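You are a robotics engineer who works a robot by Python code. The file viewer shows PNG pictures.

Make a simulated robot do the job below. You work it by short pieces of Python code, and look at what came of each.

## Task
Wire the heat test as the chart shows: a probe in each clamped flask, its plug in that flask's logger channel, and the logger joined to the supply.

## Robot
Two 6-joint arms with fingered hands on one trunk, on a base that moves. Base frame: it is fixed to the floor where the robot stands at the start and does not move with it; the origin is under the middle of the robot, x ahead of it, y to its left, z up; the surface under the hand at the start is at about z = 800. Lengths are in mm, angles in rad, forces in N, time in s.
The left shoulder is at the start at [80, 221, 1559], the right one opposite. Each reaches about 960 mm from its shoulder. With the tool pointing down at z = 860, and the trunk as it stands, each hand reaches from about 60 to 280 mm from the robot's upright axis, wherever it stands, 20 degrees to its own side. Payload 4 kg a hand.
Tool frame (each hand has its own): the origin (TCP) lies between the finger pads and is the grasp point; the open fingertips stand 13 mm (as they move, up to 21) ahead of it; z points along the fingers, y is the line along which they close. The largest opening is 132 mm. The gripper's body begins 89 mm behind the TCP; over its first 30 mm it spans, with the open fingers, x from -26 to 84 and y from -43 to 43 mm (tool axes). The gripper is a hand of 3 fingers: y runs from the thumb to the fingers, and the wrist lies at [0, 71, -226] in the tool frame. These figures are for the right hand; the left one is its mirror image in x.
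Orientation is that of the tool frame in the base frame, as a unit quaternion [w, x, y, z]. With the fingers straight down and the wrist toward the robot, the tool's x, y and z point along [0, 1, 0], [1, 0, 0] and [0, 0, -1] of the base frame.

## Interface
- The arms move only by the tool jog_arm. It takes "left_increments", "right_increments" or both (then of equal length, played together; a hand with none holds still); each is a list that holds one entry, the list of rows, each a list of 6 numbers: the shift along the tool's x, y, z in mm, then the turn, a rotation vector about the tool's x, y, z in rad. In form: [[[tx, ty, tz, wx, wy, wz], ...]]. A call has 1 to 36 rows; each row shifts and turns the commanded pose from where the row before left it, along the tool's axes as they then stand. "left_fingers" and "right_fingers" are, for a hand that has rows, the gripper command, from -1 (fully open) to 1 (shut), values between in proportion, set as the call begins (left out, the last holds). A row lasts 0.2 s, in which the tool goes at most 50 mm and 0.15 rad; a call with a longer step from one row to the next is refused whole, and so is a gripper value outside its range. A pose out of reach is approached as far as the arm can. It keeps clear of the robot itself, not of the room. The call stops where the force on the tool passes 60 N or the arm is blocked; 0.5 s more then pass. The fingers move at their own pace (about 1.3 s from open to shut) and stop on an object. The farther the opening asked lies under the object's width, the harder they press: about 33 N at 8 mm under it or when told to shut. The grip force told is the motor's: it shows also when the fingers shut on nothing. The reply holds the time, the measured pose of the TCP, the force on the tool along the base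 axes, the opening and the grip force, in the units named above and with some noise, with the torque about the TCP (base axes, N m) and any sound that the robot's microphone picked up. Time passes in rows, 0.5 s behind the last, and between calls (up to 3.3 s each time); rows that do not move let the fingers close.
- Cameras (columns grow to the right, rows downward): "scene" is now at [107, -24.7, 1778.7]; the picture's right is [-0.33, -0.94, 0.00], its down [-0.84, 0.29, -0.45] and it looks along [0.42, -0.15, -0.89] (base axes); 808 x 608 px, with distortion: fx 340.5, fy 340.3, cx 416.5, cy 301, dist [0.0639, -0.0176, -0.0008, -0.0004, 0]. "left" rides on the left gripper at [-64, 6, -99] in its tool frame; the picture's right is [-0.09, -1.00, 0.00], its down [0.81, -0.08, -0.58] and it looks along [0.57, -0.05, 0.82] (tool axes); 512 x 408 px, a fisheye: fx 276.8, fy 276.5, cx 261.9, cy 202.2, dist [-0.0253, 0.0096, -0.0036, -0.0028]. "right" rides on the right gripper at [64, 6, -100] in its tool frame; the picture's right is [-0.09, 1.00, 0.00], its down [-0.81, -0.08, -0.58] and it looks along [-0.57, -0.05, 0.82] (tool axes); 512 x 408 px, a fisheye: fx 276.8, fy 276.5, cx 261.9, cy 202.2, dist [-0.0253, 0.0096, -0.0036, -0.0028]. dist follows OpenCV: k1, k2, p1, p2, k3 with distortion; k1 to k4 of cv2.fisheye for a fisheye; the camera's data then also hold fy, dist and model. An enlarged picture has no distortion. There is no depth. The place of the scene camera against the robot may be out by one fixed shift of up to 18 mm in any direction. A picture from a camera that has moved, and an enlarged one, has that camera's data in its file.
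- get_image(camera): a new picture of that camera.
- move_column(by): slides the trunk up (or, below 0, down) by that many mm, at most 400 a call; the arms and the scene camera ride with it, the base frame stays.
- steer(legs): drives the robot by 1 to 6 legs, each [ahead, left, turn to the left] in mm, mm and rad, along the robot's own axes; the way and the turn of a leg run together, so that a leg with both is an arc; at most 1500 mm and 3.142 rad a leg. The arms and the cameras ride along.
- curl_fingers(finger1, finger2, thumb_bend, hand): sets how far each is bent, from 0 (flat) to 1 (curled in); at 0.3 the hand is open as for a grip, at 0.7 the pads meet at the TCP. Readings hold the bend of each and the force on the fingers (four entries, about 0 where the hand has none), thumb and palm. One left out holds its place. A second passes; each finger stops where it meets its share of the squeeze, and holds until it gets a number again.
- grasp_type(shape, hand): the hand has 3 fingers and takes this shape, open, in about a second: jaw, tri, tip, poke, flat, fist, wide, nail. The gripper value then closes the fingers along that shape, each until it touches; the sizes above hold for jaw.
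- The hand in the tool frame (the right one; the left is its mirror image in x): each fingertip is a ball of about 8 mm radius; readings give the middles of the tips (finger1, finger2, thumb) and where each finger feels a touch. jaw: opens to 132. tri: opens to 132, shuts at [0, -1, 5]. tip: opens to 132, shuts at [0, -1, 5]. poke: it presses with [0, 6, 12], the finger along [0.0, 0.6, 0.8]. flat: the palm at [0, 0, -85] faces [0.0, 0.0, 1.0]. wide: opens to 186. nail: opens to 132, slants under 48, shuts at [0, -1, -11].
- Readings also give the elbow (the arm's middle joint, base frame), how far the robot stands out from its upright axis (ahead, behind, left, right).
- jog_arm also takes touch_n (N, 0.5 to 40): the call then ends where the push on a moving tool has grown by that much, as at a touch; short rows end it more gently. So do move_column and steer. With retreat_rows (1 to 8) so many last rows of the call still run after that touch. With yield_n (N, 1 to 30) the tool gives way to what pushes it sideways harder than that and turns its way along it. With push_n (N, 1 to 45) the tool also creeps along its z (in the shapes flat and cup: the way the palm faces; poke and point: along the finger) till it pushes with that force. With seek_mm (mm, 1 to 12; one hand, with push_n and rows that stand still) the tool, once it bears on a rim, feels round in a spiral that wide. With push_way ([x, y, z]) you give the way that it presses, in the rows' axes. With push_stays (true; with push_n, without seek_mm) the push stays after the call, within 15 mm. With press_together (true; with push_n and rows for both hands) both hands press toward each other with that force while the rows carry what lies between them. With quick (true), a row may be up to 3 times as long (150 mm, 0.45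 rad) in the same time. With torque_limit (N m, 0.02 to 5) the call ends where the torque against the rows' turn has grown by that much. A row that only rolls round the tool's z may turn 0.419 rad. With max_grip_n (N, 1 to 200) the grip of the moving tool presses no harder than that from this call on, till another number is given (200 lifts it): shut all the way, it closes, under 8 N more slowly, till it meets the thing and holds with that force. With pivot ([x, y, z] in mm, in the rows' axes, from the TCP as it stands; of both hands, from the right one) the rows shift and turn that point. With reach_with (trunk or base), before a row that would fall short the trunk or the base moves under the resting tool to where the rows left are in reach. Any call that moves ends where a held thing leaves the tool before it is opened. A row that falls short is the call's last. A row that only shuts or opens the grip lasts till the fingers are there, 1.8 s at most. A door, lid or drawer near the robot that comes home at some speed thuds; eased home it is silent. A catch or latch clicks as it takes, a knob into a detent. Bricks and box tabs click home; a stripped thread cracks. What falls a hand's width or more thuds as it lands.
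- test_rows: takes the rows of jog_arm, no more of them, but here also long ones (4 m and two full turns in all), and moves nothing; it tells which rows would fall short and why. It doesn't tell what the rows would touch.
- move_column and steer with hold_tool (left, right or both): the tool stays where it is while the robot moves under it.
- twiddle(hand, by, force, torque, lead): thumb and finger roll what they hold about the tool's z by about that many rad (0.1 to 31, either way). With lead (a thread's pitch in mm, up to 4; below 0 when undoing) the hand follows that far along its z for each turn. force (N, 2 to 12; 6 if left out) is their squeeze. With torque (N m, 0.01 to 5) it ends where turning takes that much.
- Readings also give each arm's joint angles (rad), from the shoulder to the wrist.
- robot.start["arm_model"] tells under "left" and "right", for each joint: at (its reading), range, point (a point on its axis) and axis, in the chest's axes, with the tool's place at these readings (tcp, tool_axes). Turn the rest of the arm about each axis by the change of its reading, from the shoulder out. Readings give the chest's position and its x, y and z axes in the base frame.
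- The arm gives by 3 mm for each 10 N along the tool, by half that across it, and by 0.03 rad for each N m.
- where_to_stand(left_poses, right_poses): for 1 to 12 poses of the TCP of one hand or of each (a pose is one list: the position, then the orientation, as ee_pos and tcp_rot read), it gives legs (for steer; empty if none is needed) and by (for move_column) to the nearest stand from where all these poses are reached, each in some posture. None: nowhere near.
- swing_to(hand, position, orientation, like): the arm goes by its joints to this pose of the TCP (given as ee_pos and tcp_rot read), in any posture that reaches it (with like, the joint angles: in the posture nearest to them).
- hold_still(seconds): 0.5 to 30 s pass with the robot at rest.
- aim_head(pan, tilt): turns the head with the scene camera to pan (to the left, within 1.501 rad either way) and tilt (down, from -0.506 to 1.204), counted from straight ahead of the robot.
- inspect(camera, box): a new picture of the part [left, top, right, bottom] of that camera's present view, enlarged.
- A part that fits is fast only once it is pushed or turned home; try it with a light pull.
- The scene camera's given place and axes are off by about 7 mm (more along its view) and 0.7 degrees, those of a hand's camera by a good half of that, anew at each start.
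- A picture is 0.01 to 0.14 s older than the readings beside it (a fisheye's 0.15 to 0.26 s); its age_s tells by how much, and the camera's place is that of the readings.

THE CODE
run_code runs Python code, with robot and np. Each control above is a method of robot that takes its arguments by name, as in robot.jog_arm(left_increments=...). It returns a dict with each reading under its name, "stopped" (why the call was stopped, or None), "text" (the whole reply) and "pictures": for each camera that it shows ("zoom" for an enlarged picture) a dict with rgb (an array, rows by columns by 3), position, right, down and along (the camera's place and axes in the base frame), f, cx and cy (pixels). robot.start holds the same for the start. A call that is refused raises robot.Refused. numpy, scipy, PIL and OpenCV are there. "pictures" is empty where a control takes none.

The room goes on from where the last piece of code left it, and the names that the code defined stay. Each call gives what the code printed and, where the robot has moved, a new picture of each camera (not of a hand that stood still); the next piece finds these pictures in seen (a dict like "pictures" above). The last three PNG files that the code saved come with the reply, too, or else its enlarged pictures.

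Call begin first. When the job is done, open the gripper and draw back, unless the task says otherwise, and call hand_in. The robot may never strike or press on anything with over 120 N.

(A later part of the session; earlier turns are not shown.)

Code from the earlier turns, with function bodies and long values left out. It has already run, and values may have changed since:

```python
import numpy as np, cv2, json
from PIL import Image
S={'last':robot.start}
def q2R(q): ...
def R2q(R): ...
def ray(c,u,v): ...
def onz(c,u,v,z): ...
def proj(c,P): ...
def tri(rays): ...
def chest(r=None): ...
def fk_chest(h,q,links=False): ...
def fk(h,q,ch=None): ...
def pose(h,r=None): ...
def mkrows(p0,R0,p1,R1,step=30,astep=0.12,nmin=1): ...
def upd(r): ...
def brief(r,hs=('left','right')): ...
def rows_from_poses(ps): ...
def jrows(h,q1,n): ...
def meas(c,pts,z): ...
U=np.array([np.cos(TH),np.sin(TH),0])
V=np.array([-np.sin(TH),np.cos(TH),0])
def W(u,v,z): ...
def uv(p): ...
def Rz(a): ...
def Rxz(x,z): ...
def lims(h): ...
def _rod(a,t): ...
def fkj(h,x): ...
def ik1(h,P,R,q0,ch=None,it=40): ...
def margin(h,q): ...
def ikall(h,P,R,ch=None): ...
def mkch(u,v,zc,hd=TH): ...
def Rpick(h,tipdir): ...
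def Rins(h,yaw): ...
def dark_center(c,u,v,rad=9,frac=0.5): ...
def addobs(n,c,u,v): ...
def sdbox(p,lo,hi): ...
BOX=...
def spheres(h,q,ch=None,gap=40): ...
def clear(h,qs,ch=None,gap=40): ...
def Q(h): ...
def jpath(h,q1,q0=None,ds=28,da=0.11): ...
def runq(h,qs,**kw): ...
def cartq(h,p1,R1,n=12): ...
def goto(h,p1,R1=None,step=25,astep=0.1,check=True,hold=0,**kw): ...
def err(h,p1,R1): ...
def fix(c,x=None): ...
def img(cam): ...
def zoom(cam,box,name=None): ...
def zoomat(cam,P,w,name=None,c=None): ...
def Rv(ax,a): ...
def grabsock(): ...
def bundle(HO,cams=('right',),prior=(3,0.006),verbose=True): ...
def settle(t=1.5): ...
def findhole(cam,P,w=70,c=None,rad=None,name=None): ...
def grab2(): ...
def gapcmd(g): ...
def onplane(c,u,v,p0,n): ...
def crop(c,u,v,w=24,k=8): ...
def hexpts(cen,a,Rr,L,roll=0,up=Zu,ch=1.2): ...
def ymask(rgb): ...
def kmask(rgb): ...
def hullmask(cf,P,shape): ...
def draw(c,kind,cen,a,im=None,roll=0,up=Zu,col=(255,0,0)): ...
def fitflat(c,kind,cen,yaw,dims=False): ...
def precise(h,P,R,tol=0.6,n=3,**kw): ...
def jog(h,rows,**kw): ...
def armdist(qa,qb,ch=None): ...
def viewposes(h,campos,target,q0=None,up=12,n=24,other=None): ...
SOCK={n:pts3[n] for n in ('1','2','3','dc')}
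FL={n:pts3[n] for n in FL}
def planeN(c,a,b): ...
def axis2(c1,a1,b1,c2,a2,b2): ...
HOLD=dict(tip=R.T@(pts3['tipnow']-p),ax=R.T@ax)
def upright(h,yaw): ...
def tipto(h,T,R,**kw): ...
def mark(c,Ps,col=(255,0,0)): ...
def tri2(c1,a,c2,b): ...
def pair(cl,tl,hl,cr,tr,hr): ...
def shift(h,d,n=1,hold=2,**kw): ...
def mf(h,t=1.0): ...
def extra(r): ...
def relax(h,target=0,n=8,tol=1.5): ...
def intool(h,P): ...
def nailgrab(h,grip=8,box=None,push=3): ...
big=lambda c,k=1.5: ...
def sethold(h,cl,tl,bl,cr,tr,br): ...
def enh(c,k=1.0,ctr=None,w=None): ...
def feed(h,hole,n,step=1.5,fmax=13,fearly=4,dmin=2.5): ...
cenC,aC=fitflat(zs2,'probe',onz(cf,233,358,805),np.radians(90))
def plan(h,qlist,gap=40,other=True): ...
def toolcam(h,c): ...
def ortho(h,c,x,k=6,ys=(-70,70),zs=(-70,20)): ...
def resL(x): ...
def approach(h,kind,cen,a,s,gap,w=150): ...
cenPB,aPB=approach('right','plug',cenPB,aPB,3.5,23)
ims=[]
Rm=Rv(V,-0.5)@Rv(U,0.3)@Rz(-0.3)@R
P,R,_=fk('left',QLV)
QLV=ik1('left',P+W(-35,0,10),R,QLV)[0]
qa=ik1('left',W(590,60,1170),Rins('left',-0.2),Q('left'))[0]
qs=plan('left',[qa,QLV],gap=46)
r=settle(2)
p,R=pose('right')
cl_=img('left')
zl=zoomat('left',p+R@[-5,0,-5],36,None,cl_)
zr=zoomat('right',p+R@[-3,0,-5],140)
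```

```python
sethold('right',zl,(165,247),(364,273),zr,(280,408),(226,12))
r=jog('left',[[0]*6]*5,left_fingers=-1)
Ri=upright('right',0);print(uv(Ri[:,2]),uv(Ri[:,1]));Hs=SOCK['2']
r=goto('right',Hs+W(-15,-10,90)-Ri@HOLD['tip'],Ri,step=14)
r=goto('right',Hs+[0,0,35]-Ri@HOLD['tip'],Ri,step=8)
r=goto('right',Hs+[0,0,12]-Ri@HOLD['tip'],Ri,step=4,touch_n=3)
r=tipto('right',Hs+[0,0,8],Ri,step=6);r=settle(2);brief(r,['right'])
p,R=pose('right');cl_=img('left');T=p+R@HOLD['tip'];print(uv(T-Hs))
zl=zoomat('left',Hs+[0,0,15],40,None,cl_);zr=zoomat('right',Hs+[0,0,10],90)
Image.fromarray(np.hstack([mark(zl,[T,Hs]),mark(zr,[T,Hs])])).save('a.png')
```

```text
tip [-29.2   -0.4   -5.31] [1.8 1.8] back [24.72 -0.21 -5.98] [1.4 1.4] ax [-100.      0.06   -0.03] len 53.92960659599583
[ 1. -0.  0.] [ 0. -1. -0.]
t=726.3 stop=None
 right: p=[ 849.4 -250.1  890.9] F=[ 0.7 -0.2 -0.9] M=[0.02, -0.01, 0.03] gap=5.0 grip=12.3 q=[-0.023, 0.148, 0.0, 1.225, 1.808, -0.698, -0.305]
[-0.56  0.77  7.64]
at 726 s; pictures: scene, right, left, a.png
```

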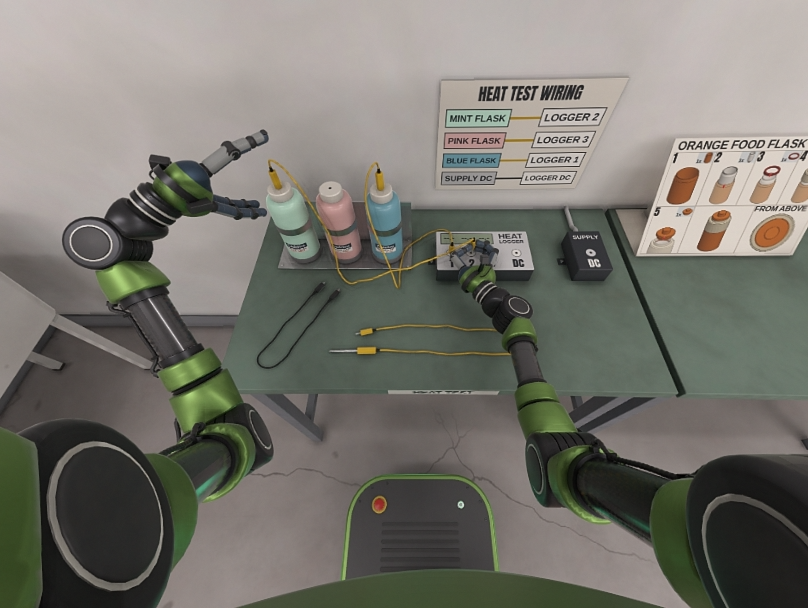

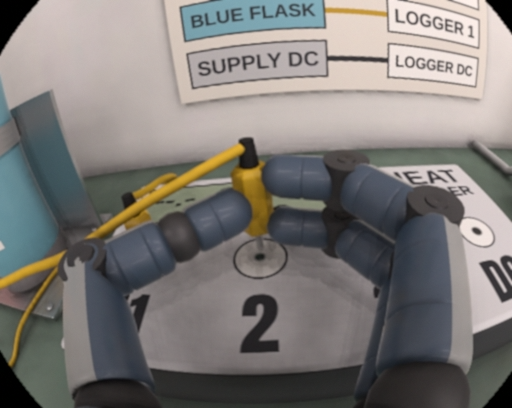

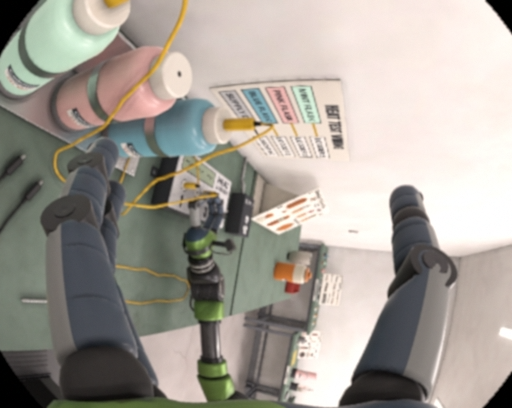

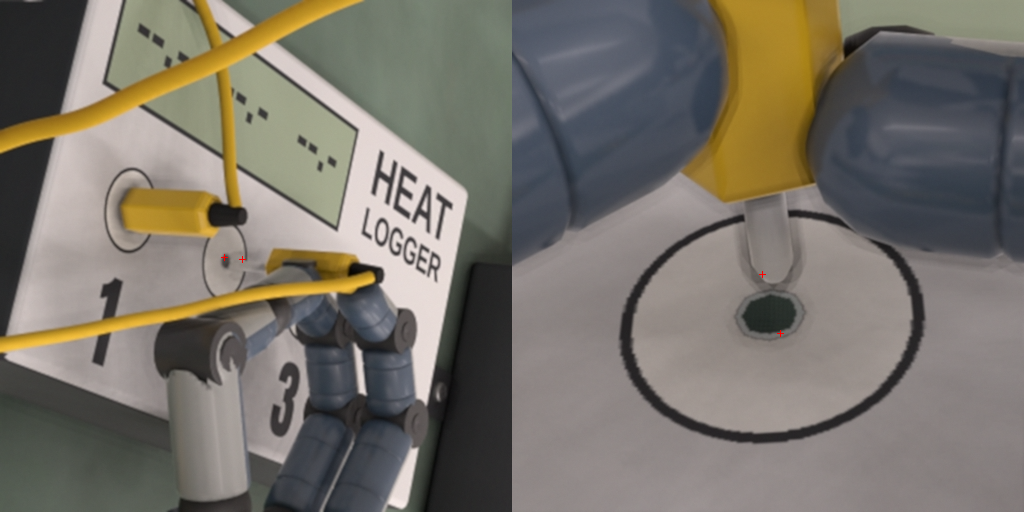

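```python
Image.fromarray(enh(zl,5,(245,262))).save('a.png')
```

```text
at 726 s; pictures: a.png
```

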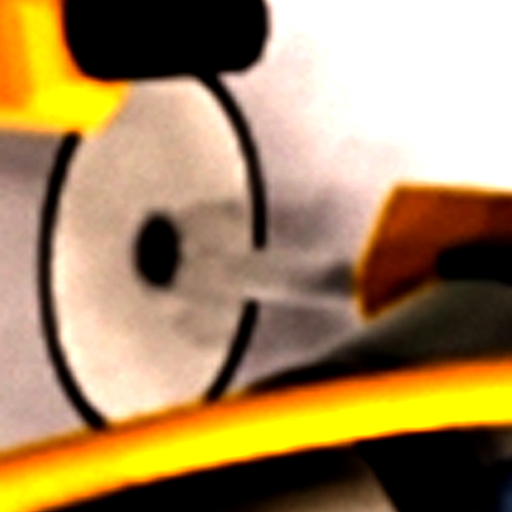

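```python
T,H2_=pair(zl,(239,264.5),(225.3,261),zr,(261,284),np.array(dark_center(zr,258,314,rad=36))+.5)
H=p+R@HOLD['tip']-(T-H2_)
r=shift('right',H2_-T+[0,0,2.5],3);r=settle(1.5);p,R=pose('right');print(uv(p+R@HOLD['tip']-H))
zl=zoomat('left',Hs+[0,0,5],30);zr=zoomat('right',Hs+[0,0,5],70)
Image.fromarray(np.hstack([enh(zl,4,proj(fix(zl),Hs+[0,0,5])[0]),zr['rgb']])).save('a.png')
```

```text
tip [ 712.39 -517.19  860.95] [0.6 0.6] hole [ 713.25 -516.38  856.12] [0.9 0.9] tip-hole [-0.86 -0.81  4.83]
[0.32 0.47 1.33]
at 729 s; pictures: scene, a.png
```

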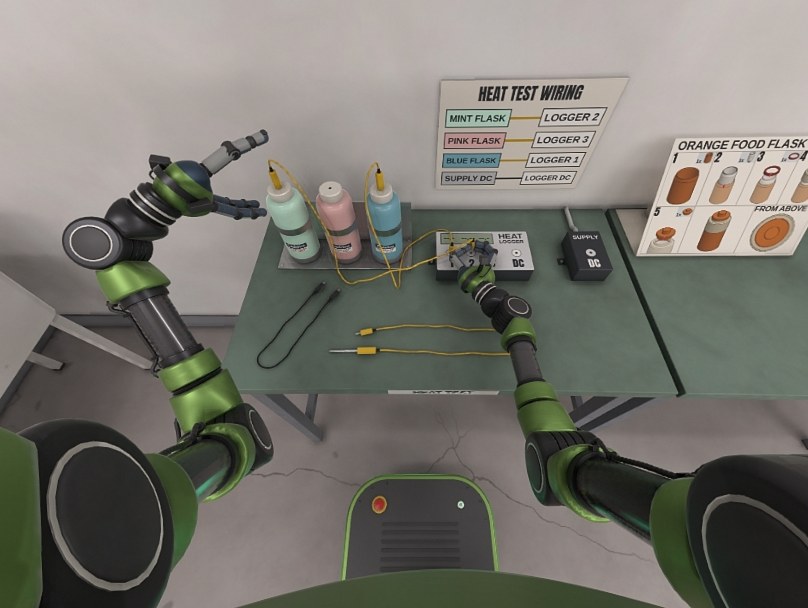

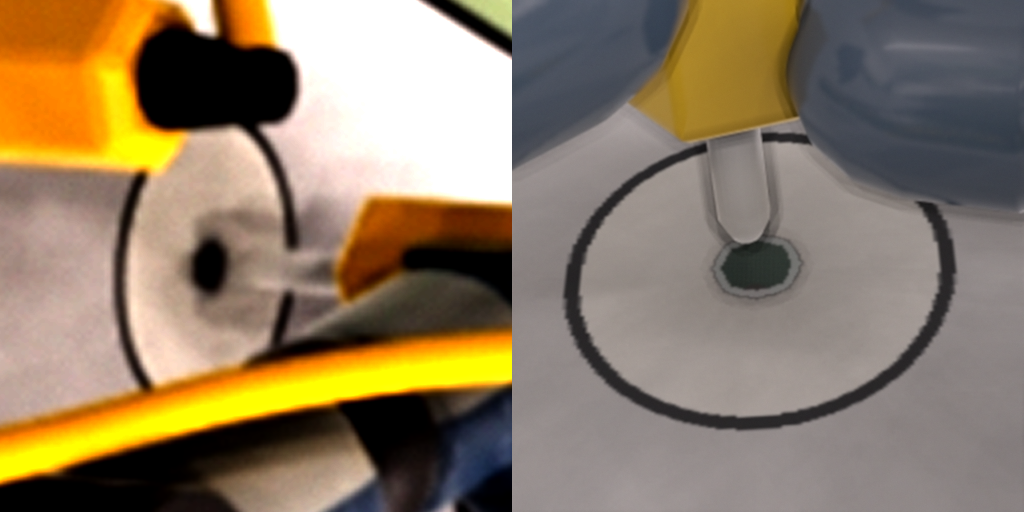

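```python
feed('right',H,16,fmax=11.5)
r=S['last'];print(r['right_touch'],uv(pose('right')[0]-H))
zl=zoomat('left',Hs+[0,0,10],45);zr=zoomat('right',Hs+[0,0,10],130)
Image.fromarray(np.hstack([zl['rgb'],zr['rgb']])).save('a.png')
```

```text
tip [0.52 0.72 1.13] F [ 0.1  -0.07 -0.52] gap 5.0 [5.6, 5.6, 0.1, 0.0, 10.6, 0.0] []
tip [-0.6  -0.06 -2.77] F [0.49 0.26 0.03] gap 5.0 [5.5, 5.5, 0.0, 0.1, 10.5, 0.1] []
tip [-0.6  -0.06 -2.77] F [ 0.15  0.61 -0.43] gap 5.0 [5.6, 5.6, 0.0, 0.1, 10.5, 0.0] []
tip [-0.28  0.25 -3.37] F [-0.5  -0.84  0.99] gap 5.0 [5.6, 6.0, 0.1, 0.0, 10.3, 0.0] []
tip [ 1.08  0.2  -6.17] F [-0.24 -0.44  1.75] gap 4.9 [5.6, 6.0, 0.0, 0.1, 10.9, 0.0] []
tip [-0.98 -0.24 -6.17] F [-0.01 -0.04  3.5 ] gap 4.9 [5.6, 6.0, 0.0, 0.1, 11.0, 0.0] []
tip [-0.17  0.52 -8.06] F [-0.89 -0.88  2.05] gap 4.9 [5.7, 6.3, 0.1, 0.0, 10.9, 0.1] []
tip [ 0.67  0.56 -8.47] F [-0.64  0.32  2.71] gap 4.9 [5.7, 6.1, 0.0, 0.1, 11.2, 0.1] []
tip [ 0.63  0.75 -8.87] F [-0.7  -0.67  3.53] gap 4.9 [5.7, 6.4, 0.0, 0.0, 10.8, 0.0] []
tip [ 0.27  0.03 -9.97] F [-1.24 -1.09  5.12] gap 5.0 [5.6, 6.6, 0.0, 0.0, 10.4, 0.0] []
tip [  0.33  -0.1  -10.07] F [-0.89  0.03  5.85] gap 5.0 [5.6, 6.4, 0.0, 0.1, 11.0, 0.0] []
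tip [  1.29  -1.25 -10.56] F [-2.42  0.15  9.97] gap 4.9 [6.1, 8.5, 0.1, 0.0, 10.7, 0.1] []
tip [  0.75  -0.54 -11.06] F [-2.44 -0.54 12.93] gap 4.9 [5.9, 11.1, 0.0, 0.0, 11.3, 0.0] []
[[12.0, 4.1, -5.1], [-11.2, 5.2, -5.8], [1.4, -5.6, -8.8]] [ 6.21 -0.81 18.12]
at 746 s; pictures: scene, right, a.png
```

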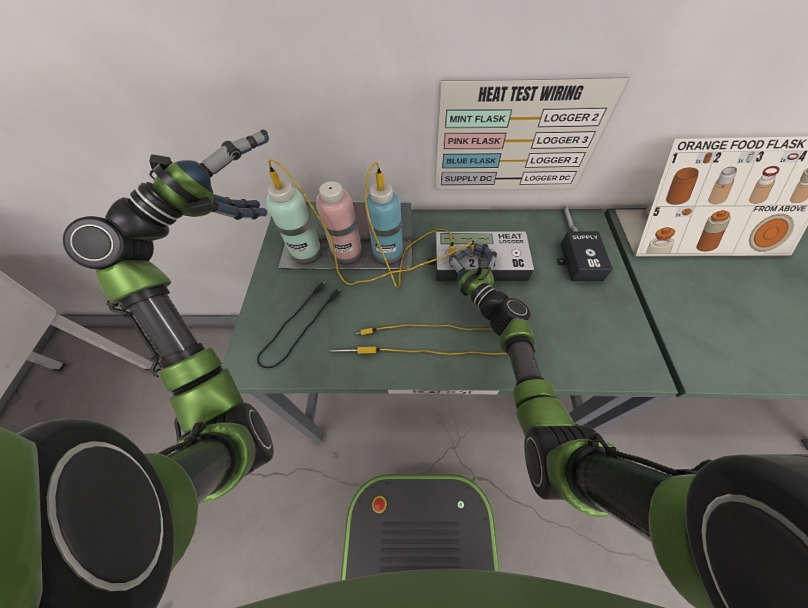

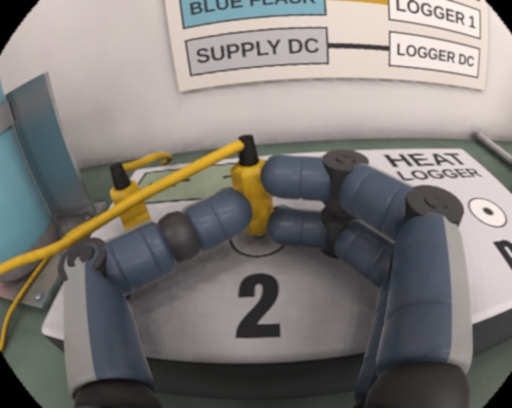

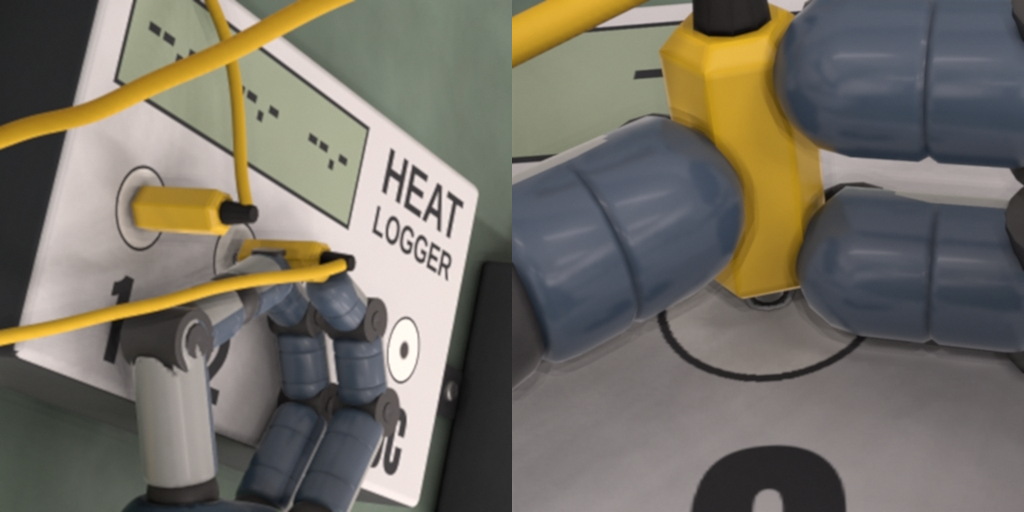

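```python
relax('right',0)
r=jog('right',[[0]*6]*5,right_fingers=gapcmd(21));p0=pose('right')[0];print(uv(p0-H))
r=precise('right',H+W(7.5,0,26.5),Ri,step=3);r=settle(1);print(uv(pose('right')[0]-H))
zl=zoomat('left',Hs+[0,0,10],45);zr=zoomat('right',Hs+[0,0,15],150)
Image.fromarray(np.hstack([zl['rgb'],zr['rgb']])).save('a.png')
```

```text
relax F [-0.3   0.42  1.23] [ 720.42 -516.57  875.4 ]
[ 5.12 -1.8  18.52]
[ 7.78  0.34 26.32]
at 755 s; pictures: scene, right, a.png
```

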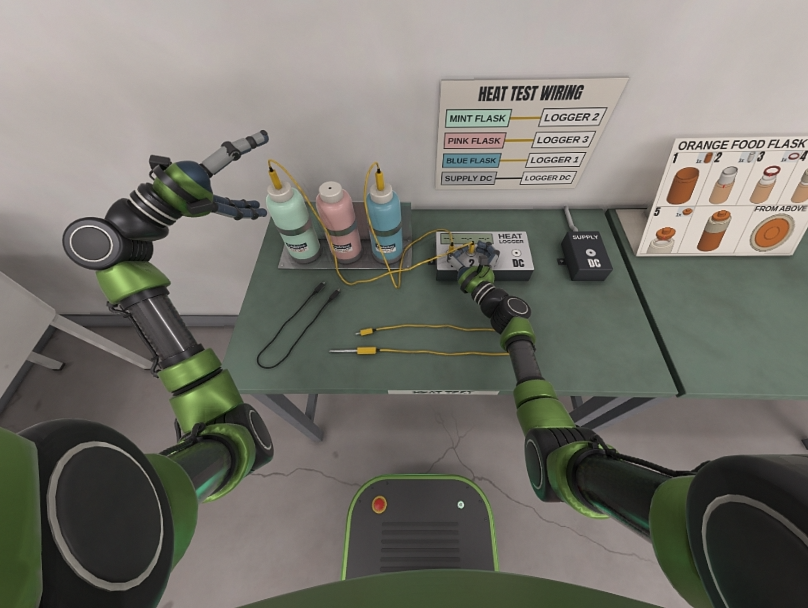

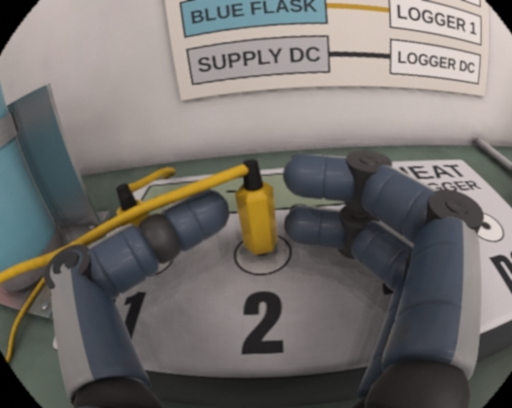

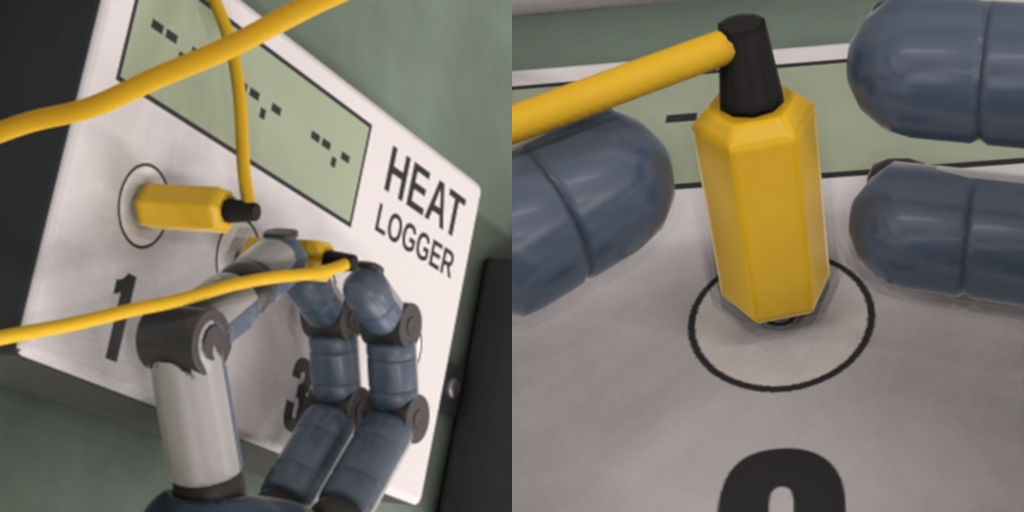

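```python
def presshome(h,H,n=11,fmax=14,d0=-10):
    r=jog(h,[[0]*6]*8,max_grip_n=14,**{h+'_fingers':1.0});F=mf(h);r=S['last'];print(F,r[h+'_finger_gap'],r[h+'_fingertips'],r[h+'_finger forces'])
    p,R=pose(h);HOLD['tip']=R.T@(H+[0,0,d0]-p)
    ims=[zoomat(h,H+[0,0,15],150)['rgb']]
    feed(h,H,n,step=1.2,fmax=fmax)
    ims.append(zoomat(h,H+[0,0,15],150)['rgb']);Image.fromarray(np.hstack(ims)).save('a.png');print(uv(pose(h)[0]-H))
presshome('right',H)
```

```text
[-1.07 -0.23  0.88] 6.9 [[12.1, 9.7, -10.7], [-13.2, 12.0, -10.4], [0.7, -12.1, -12.7]] [1.4, 3.0, 0.0, 0.0, 3.9, 0.0]
tip [  0.   0. -10.] F [-1.13 -0.5   0.51] gap 6.9 [1.6, 3.1, 0.0, 0.0, 3.8, 0.0] []
tip [  0.04   0.41 -10.5 ] F [-1.5  -1.23  4.08] gap 6.8 [2.5, 3.7, 0.0, 0.1, 3.7, 0.1] []
tip [ -0.12   0.23 -11.62] F [-1.13 -1.43  6.57] gap 6.8 [4.7, 3.9, 0.1, 0.0, 3.4, 0.0] []
tip [  0.     0.29 -11.82] F [-1.64 -1.85  8.8 ] gap 6.8 [6.4, 4.0, 0.1, 0.0, 3.4, 0.0] []
tip [ -0.58  -1.83 -10.63] F [-2.05 -1.53 10.65] gap 6.8 [7.7, 3.5, 0.1, 0.1, 3.7, 0.1] []
tip [ -0.51  -1.64 -10.63] F [-2.27 -1.63 11.14] gap 6.8 [8.2, 3.8, 0.0, 0.1, 3.6, 0.1] []
tip [ -0.38  -1.85 -10.93] F [-2.62 -1.44 12.31] gap 6.8 [9.2, 3.5, 0.0, 0.0, 4.1, 0.0] []
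tip [ -0.27  -1.71 -11.14] F [-2.58 -1.46 13.87] gap 6.9 [10.9, 4.0, 0.1, 0.1, 4.0, 0.0] []
tip [  0.59  -0.01 -15.43] F [-3.37 -1.72 12.01] gap 6.9 [7.3, 4.3, 0.0, 0.0, 4.1, 0.0] ['heard: snap']
tip [  0.39  -0.32 -15.53] F [-3.01 -0.67 12.46] gap 6.9 [10.4, 3.7, 0.0, 0.0, 4.5, 0.0] []
tip [  0.9   -0.08 -15.63] F [-5.43 -2.47 15.04] gap 6.5 [12.7, 4.9, 0.0, 0.1, 4.9, 0.1] []
[ 8.19  0.3  20.92]
at 771 s; pictures: scene, right, a.png
```

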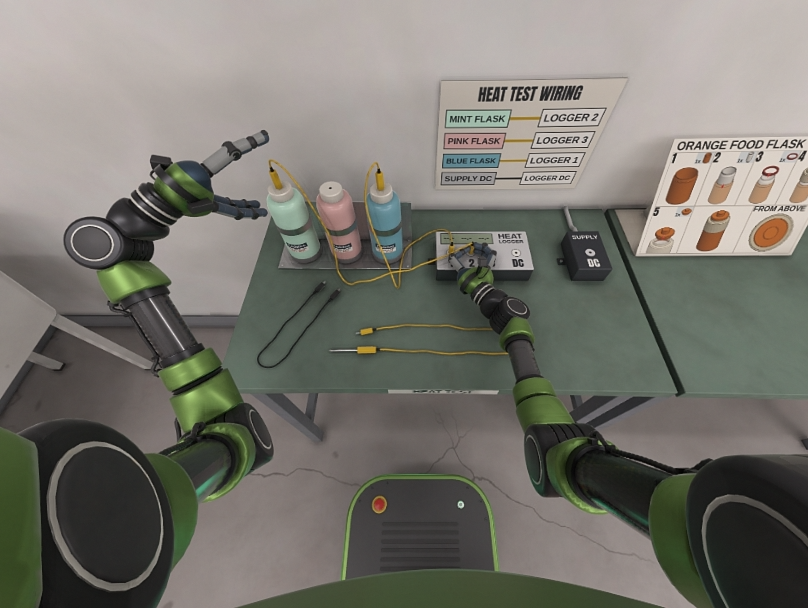

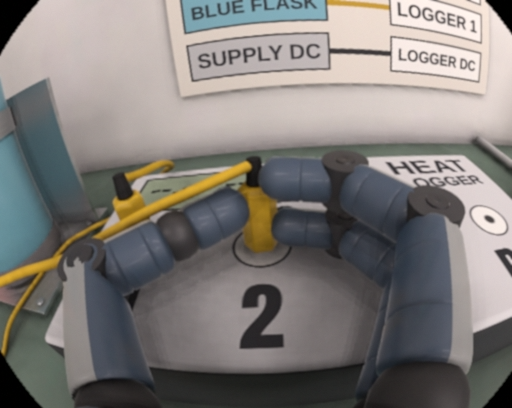

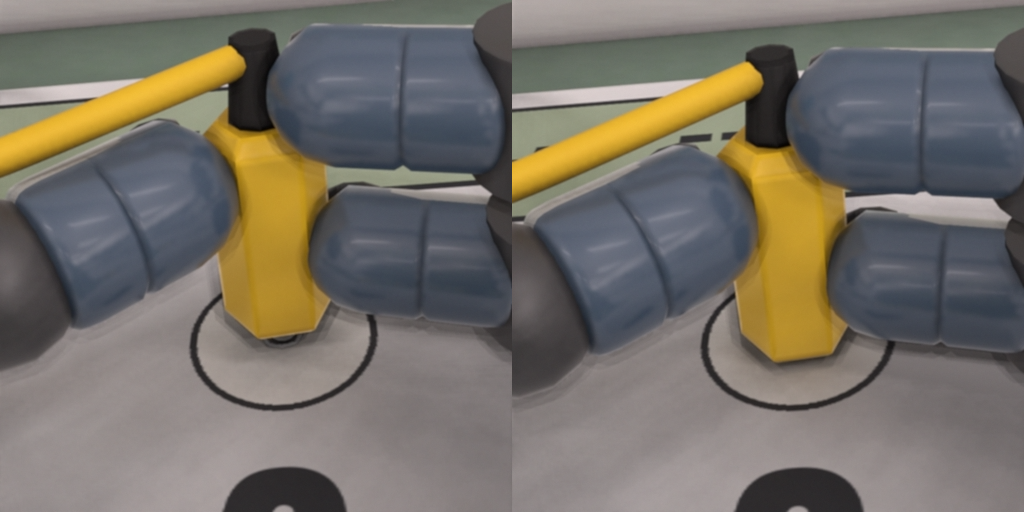

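```python
relax('right',0)
r=jog('right',[[0]*6]*5,right_fingers=gapcmd(24));print(extra(r))
r=shift('right',W(-25,0,2),5,hold=0,touch_n=4);print(r['stopped'])
r=shift('right',W(-45,-25,0),7,hold=0,touch_n=4);print(r['stopped'],extra(r));r=settle(1)
zl=zoomat('left',Hs+[0,0,10],70);zr=zoom('right',[60,40,460,360]);Image.fromarray(np.hstack([zl['rgb'],zr['rgb']])).save('a.png')
```

```text
relax F [-1.57 -1.2   0.93] [ 721.29 -514.97  878.5 ]
[]
None
None []
at 783 s; pictures: scene, right, a.png
```

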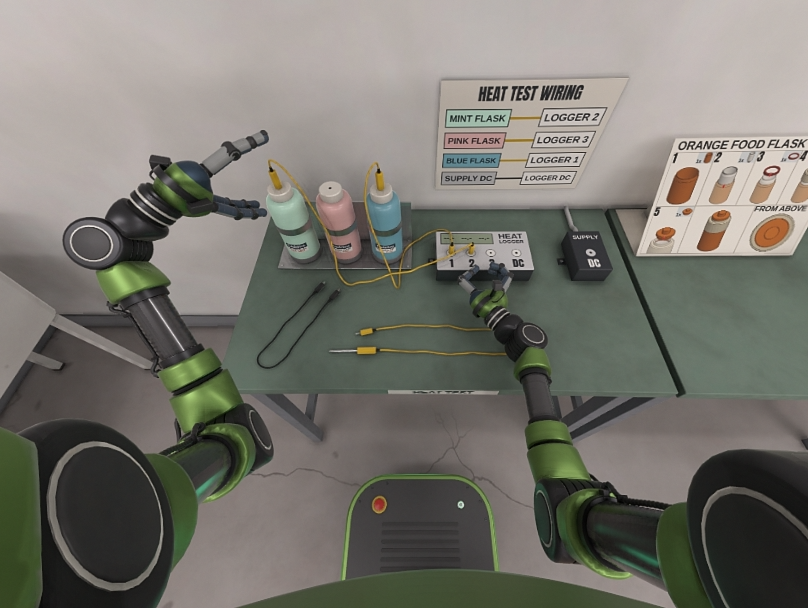

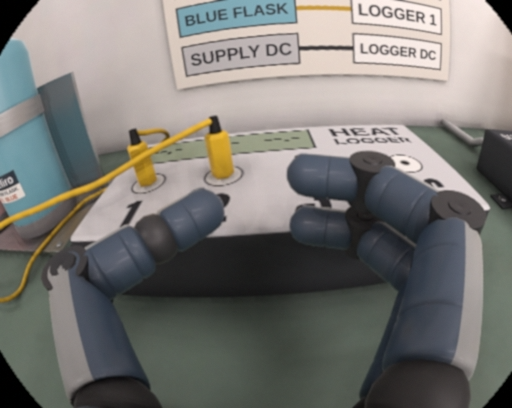

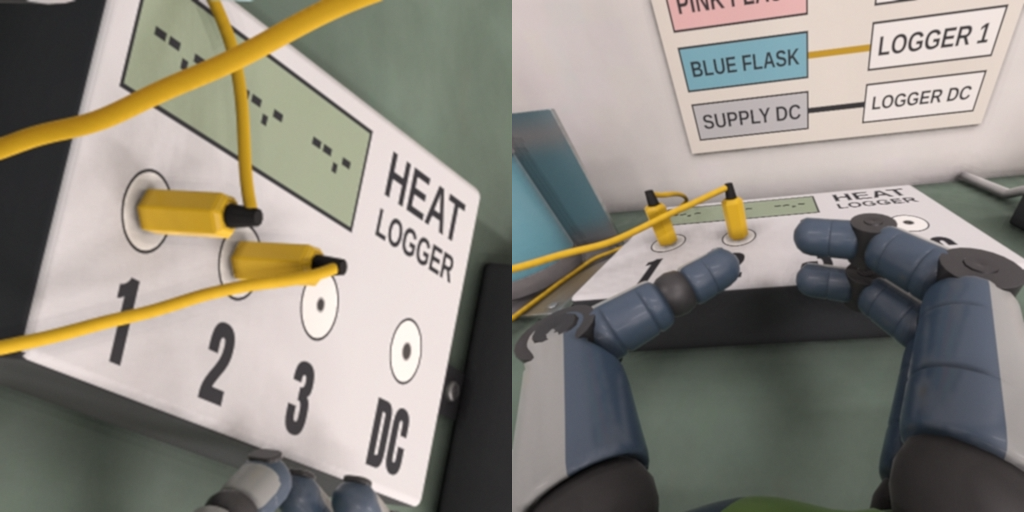

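```python
BOX['leadB2']=([630,-530,797],[730,-150,900])
r=shift('right',W(-30,0,110),7,hold=0)
P,R=pose('left');r=goto('left',P+W(0,125,0),Rz(0.12)@R);brief(r,['left'])
zs2=zoom('scene',[320,280,480,400]);cf=fix(zs2);cenC,aC=fitflat(zs2,'probe',cenC,np.radians(90))
Rg=Rpick('right',aC);q2=ik1('right',np.r_[cenC[:2],870],Rg,[-.6,0,0,1.8,-.4,-1.2,-2.4])[0]
q1=np.array([-0.1,-0.05,0,2.1,0.3,-1.25,-1.5]);qs=plan('right',[q1,q2],gap=30);print([uv(fk('right',q)[0]).round() for q in qs[::4]])
```

```text
t=786.7 stop=None
 left: p=[ 563.6  238.8 1180.8] F=[ 0.  -0.5  0.6] M=[-0.01, -0.01, 0.02] gap=131.7 grip=0.0 q=[0.764, 0.41, 0.0, 1.756, 1.829, -1.339, 1.88]
probe cen [ 445.36 -244.35  804.97] yaw 91.8 R,L 9.2 46 misfit 0.1
42 rows; clear {'table': (59, 'f1', 40), 'leadA': (47, 'th', 13), 'leadB2': (76, 'kt', 31)} arms 180 margin 0.47
[array([ 617., -540.,  990.]), array([ 614., -512., 1023.]), array([ 604., -478., 1046.]), array([ 590., -443., 1055.]), array([ 572., -414., 1048.]), array([ 554., -397., 1028.]), array([ 538., -398., 1001.]), array([ 523., -359.,  952.]), array([ 501., -315.,  907.]), array([ 477., -281.,  878.]), array([ 452., -252.,  869.])]
at 787 s; pictures: scene, right, left, 951_zoom.png
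```

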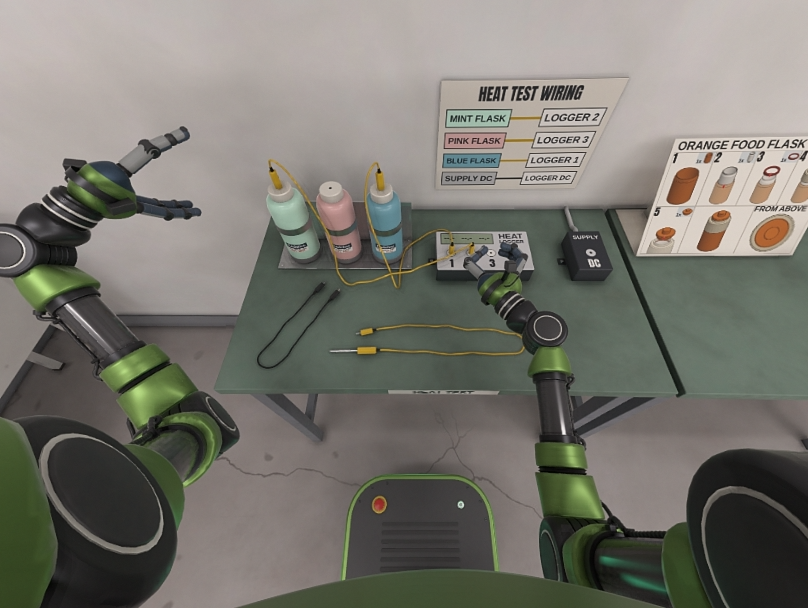

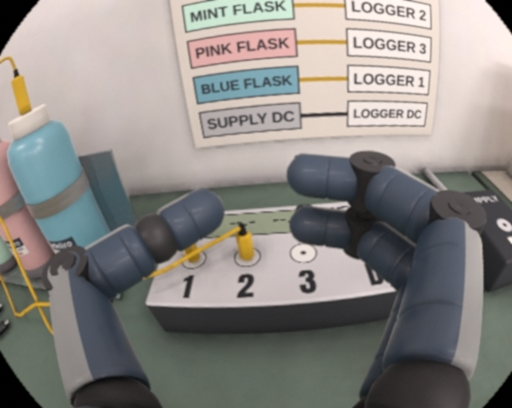

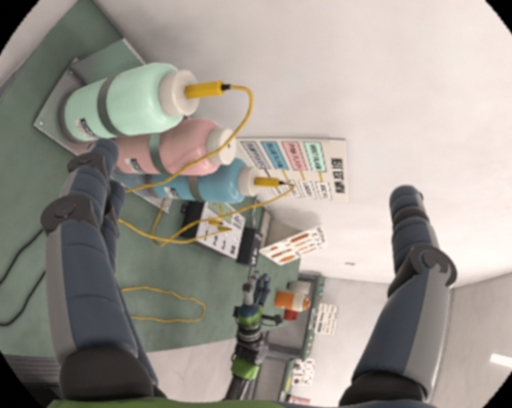

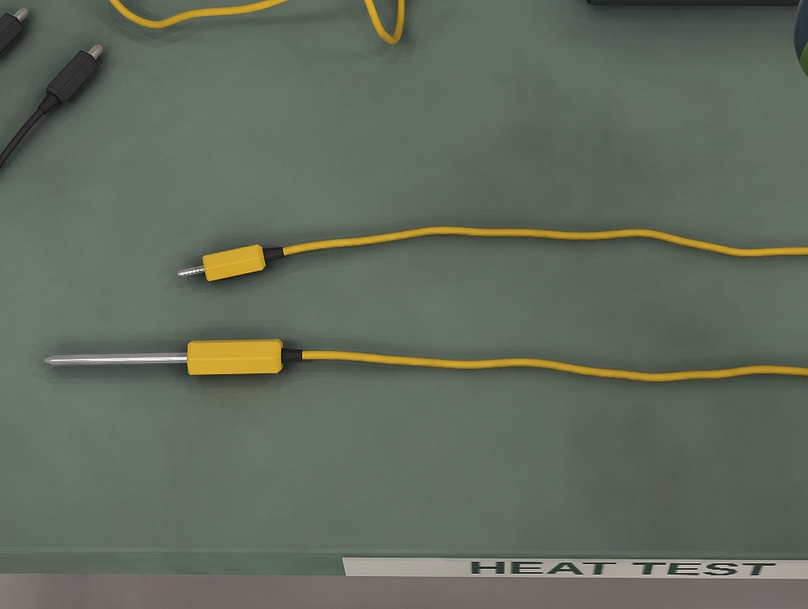

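```python
r=runq('right',qs,right_fingers=gapcmd(44));r=settle(1.5)
zp=zoomat('right',cenC,130);cenC,aC=fitflat(zp,'probe',cenC,np.radians(91))
cenC,aC=approach('right','probe',cenC,aC,3,28,180)
nailgrab('right')
ims=[]
for g,t in ((14,1.5),(21,5),(21,4)):
    r=jog('right',[[0]*6]*6,right_fingers=1.0,max_grip_n=g);r=settle(t);print(r['right_finger_gap'],r['right_gripper_force'],r['right_finger forces'],r.get('right_touch'))
    ims.append(zoom('right',[150,120,370,340])['rgb'])
Image.fromarray(np.hstack(ims)).save('b.png')
```

```text
probe cen [ 443.23 -244.48  804.97] yaw 91.0 R,L 9.2 46 misfit 0.07
probe cen [ 443.15 -242.56  804.97] yaw 91.1 R,L 9.2 46 misfit 0.061
in tool [-5.56 -0.54 16.24] corr [-2.56 -0.24  0.  ]
[-4.61 -0.5  15.04]
down [ 443.38 -246.05  798.6 ] [0.0, 0.0, 0.1, 0.0, 0.9, 0.0]
shut [ 442.34 -245.68  797.4 ] 15.3 8.4 [[10.9, 14.6, -10.5], [-12.1, 15.1, -11.7], [-0.4, -15.0, -12.9]] [3.5, 3.5, 0.1, 0.0, 8.2, 0.1]
None
lift [ 442.26 -245.02  807.7 ] 15.2 8.4 [[10.9, 14.6, -10.5], [-12.1, 15.1, -11.7], [-0.4, -15.0, -12.9]] [2.9, 2.7, 0.0, 0.1, 5.2, 0.0] [[10.8, 8.9, -10.2], [-12.2, 9.4, -9.8], [0.4, -8.7, -9.7]]
13.9 14.1 [4.3, 4.2, 0.0, 0.1, 8.4, 0.0] [[11.6, 7.2, -9.0], [-12.4, 8.0, -9.2], [0.1, -8.7, -9.8]]
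8.7 21.5 [9.0, 9.1, 0.0, 0.0, 16.9, 0.0] [[13.3, 6.0, -3.9], [-13.6, 7.1, -3.9], [0.5, -7.9, -8.7]]
9.0 20.6 [9.6, 9.8, 0.1, 0.0, 18.3, 0.0] [[13.8, 7.5, -3.7], [-12.9, 7.1, -4.3], [0.0, -7.5, -10.2]]
at 830 s; pictures: scene, right, c.png, a.png, b.png
```

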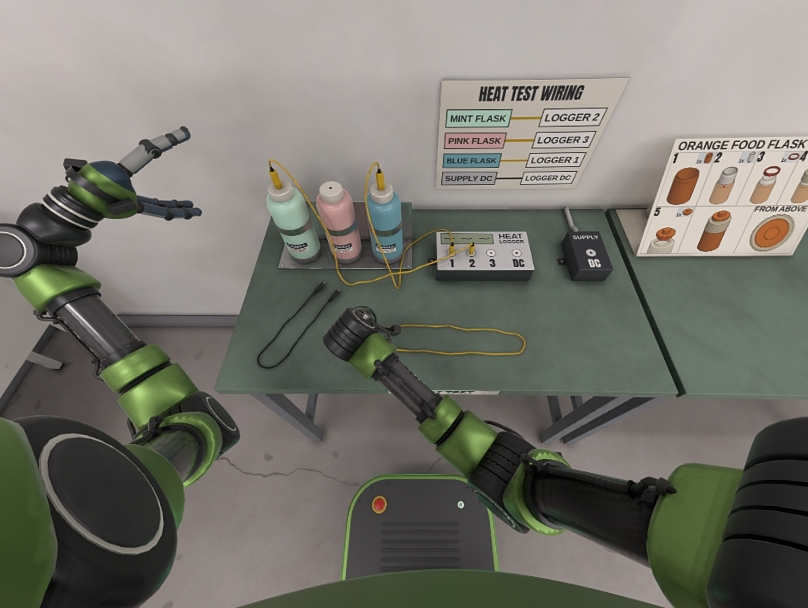

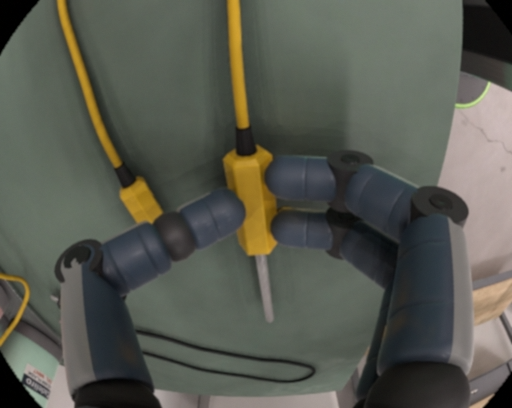

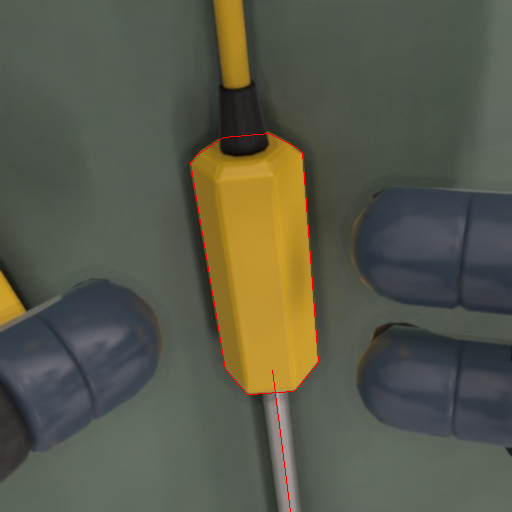

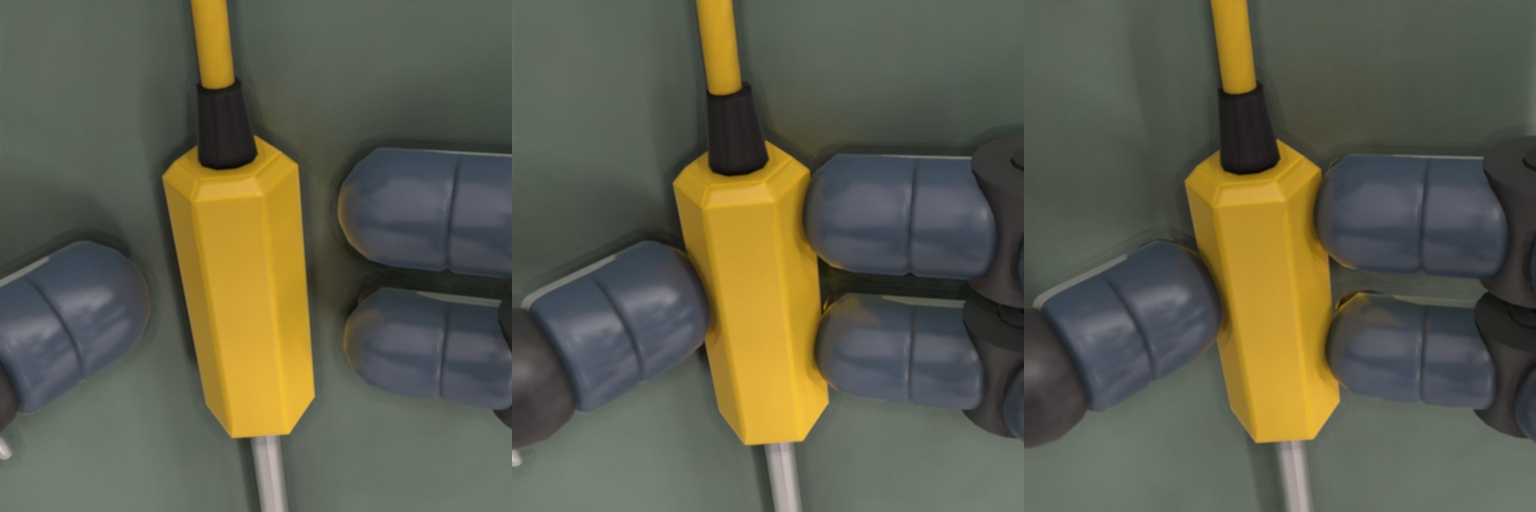

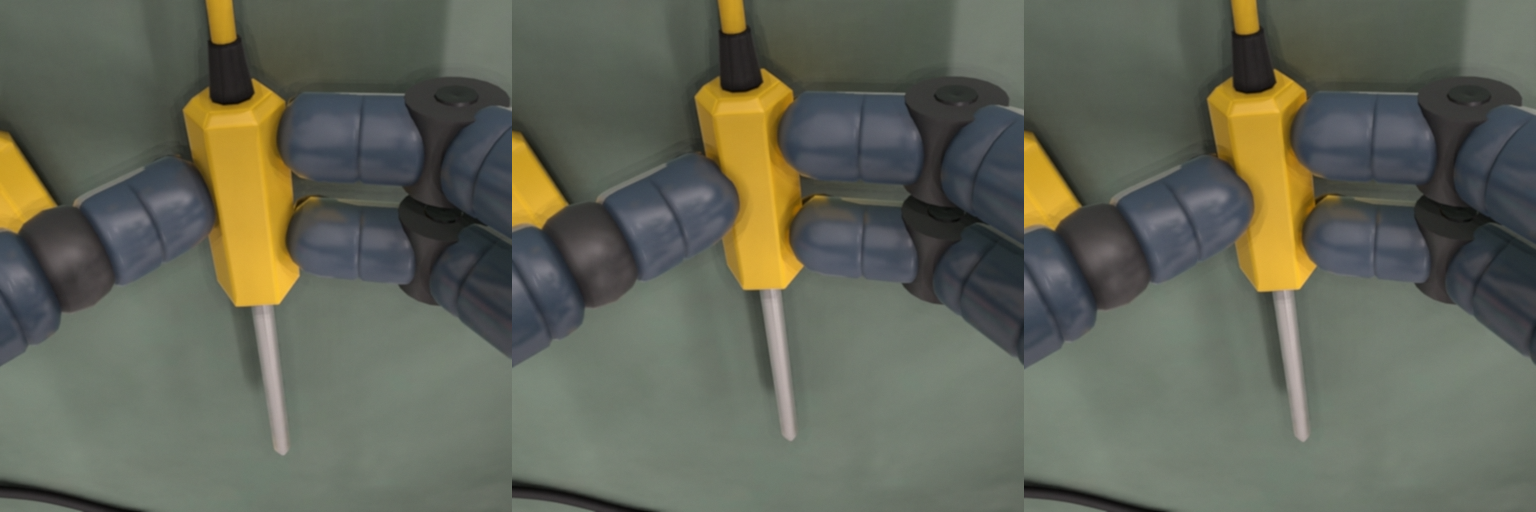

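```python
FL['pink']=W(758.3,-162,1037)
for yw in (0,0.15,0.3):
    for dz in (125,24):
        print(yw,dz,ik1('right',FL['pink']+W(5,0,dz),Rins('right',yw),[-.6,.5,0,1.4,.8,-.5,.8])[0])
Rl=pose('right')[1];YW=0.25
qa=ik1('right',W(450,-330,930),Rl,Q('right'))[0]
qb=np.array([-0.25,-0.1,0,2.25,-0.1,-1.35,-2.3])
qc=ik1('right',W(560,-330,1165),Rins('right',YW),[-0.4,0,0,2.1,0.7,-.8,1.1])[0];print(qa,qc)
qs=plan('right',[qa,qb,qc],gap=10);ok=True
for q in qs[::4]:
    P,R,_=fk('right',q);T=uv(P+R@[-96,0,-6]);d=min(sdbox(T,*BOX[b]) for b in ('flasks','leadA','leadB','leadB2'));ok&=d>25
    print(uv(P).round(),'tip',T.round(),round(d),'exit',uv(R[:,0]))
```

```text
0 125 [-0.66  0.65  0.    1.24  0.13 -0.33  1.45]
0 24 [-0.66  0.63  0.    1.    0.65 -0.07  0.92]
0.15 125 [-0.6   0.63  0.    1.29  0.64 -0.42  0.97]
0.15 24 [-0.6   0.59  0.    1.05  1.28 -0.26  0.3 ]
0.3 125 [-0.54  0.62  0.    1.3   0.97 -0.57  0.69]
0.3 24 [-0.54  0.59  0.    1.06  1.41 -0.47  0.18]
[-0.7   0.17  0.    1.98 -0.41 -1.57 -2.58] [-0.45 -0.02  0.    2.25  0.73 -0.8   1.02]
49 rows; clear {'table': (1, 'f1', 0), 'leadA': (69, 'f2', 47)} arms 146 margin 0.32
[ 439. -245.  811.] tip [ 437. -149.  817.] 193 exit [ 0.02 -1.   -0.  ]
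[ 452. -299.  892.] tip [ 451. -203.  898.] 179 exit [ 0.01 -1.   -0.  ]
[ 461. -367.  925.] tip [ 471. -273.  945.] 165 exit [-0.1  -0.98 -0.14]
[ 469. -432.  935.] tip [ 499. -353.  980.] 141 exit [-0.33 -0.85 -0.41]
[ 481. -402.  970.] tip [ 524. -352. 1040.] 116 exit [-0.47 -0.57 -0.68]
[ 497. -356. 1019.] tip [ 549. -344. 1099.] 91 exit [-0.57 -0.18 -0.8 ]
[ 511. -329. 1073.] tip [ 569. -355. 1144.] 73 exit [-0.64  0.21 -0.74]
[ 524. -319. 1121.] tip [ 586. -376. 1169.] 70 exit [-0.68  0.54 -0.5 ]
[ 537. -322. 1159.] tip [ 597. -396. 1170.] 62 exit [-0.67  0.73 -0.13]
[ 549. -332. 1180.] tip [ 602. -406. 1151.] 46 exit [-0.61  0.74  0.28]
[ 558. -340. 1186.] tip [ 598. -398. 1121.] 42 exit [-0.48  0.59  0.65]
[ 563. -340. 1179.] tip [ 583. -373. 1091.] 57 exit [-0.27  0.32  0.91]
[ 560. -330. 1165.] tip [ 554. -331. 1069.] 86 exit [ 0. -0.  1.]
at 830 s; pictures: none, as the robot has not moved
```

```python
r=runq('right',qs);brief(r,['right'])
r=goto('right',W(610,-195,1165),Rins('right',YW),step=15)
r=goto('right',W(715,-170,1160),Rins('right',YW),step=12);r=settle(2);brief(r,['right'])
cl_=img('left');cr_=img('right')
zl=zoomat('left',W(735,-165,1085),130,None,cl_);zr=zoomat('right',W(715,-170,1090),130,None,cr_)
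Image.fromarray(np.hstack([zl['rgb'],zr['rgb']])).save('a.png');Image.fromarray(cl_['rgb']).save('b.png')
```

```text
t=840.8 stop=None
 right: p=[ 640.  -127.8 1161.1] F=[ 0.4 -0.2 -0.5] M=[0.02, -0.01, 0.02] gap=8.0 grip=21.0 q=[-0.454, -0.031, 0.0, 2.253, 0.724, -0.789, 1.016]
t=847.6 stop=None
 right: p=[ 730.8   75.5 1159.3] F=[-0.3 -0.5 -1. ] M=[0.0, -0.02, 0.05] gap=8.1 grip=21.4 q=[-0.597, 0.49, 0.0, 1.531, 0.707, -0.562, 0.946]
at 848 s; pictures: scene, right, a.png, b.png
```

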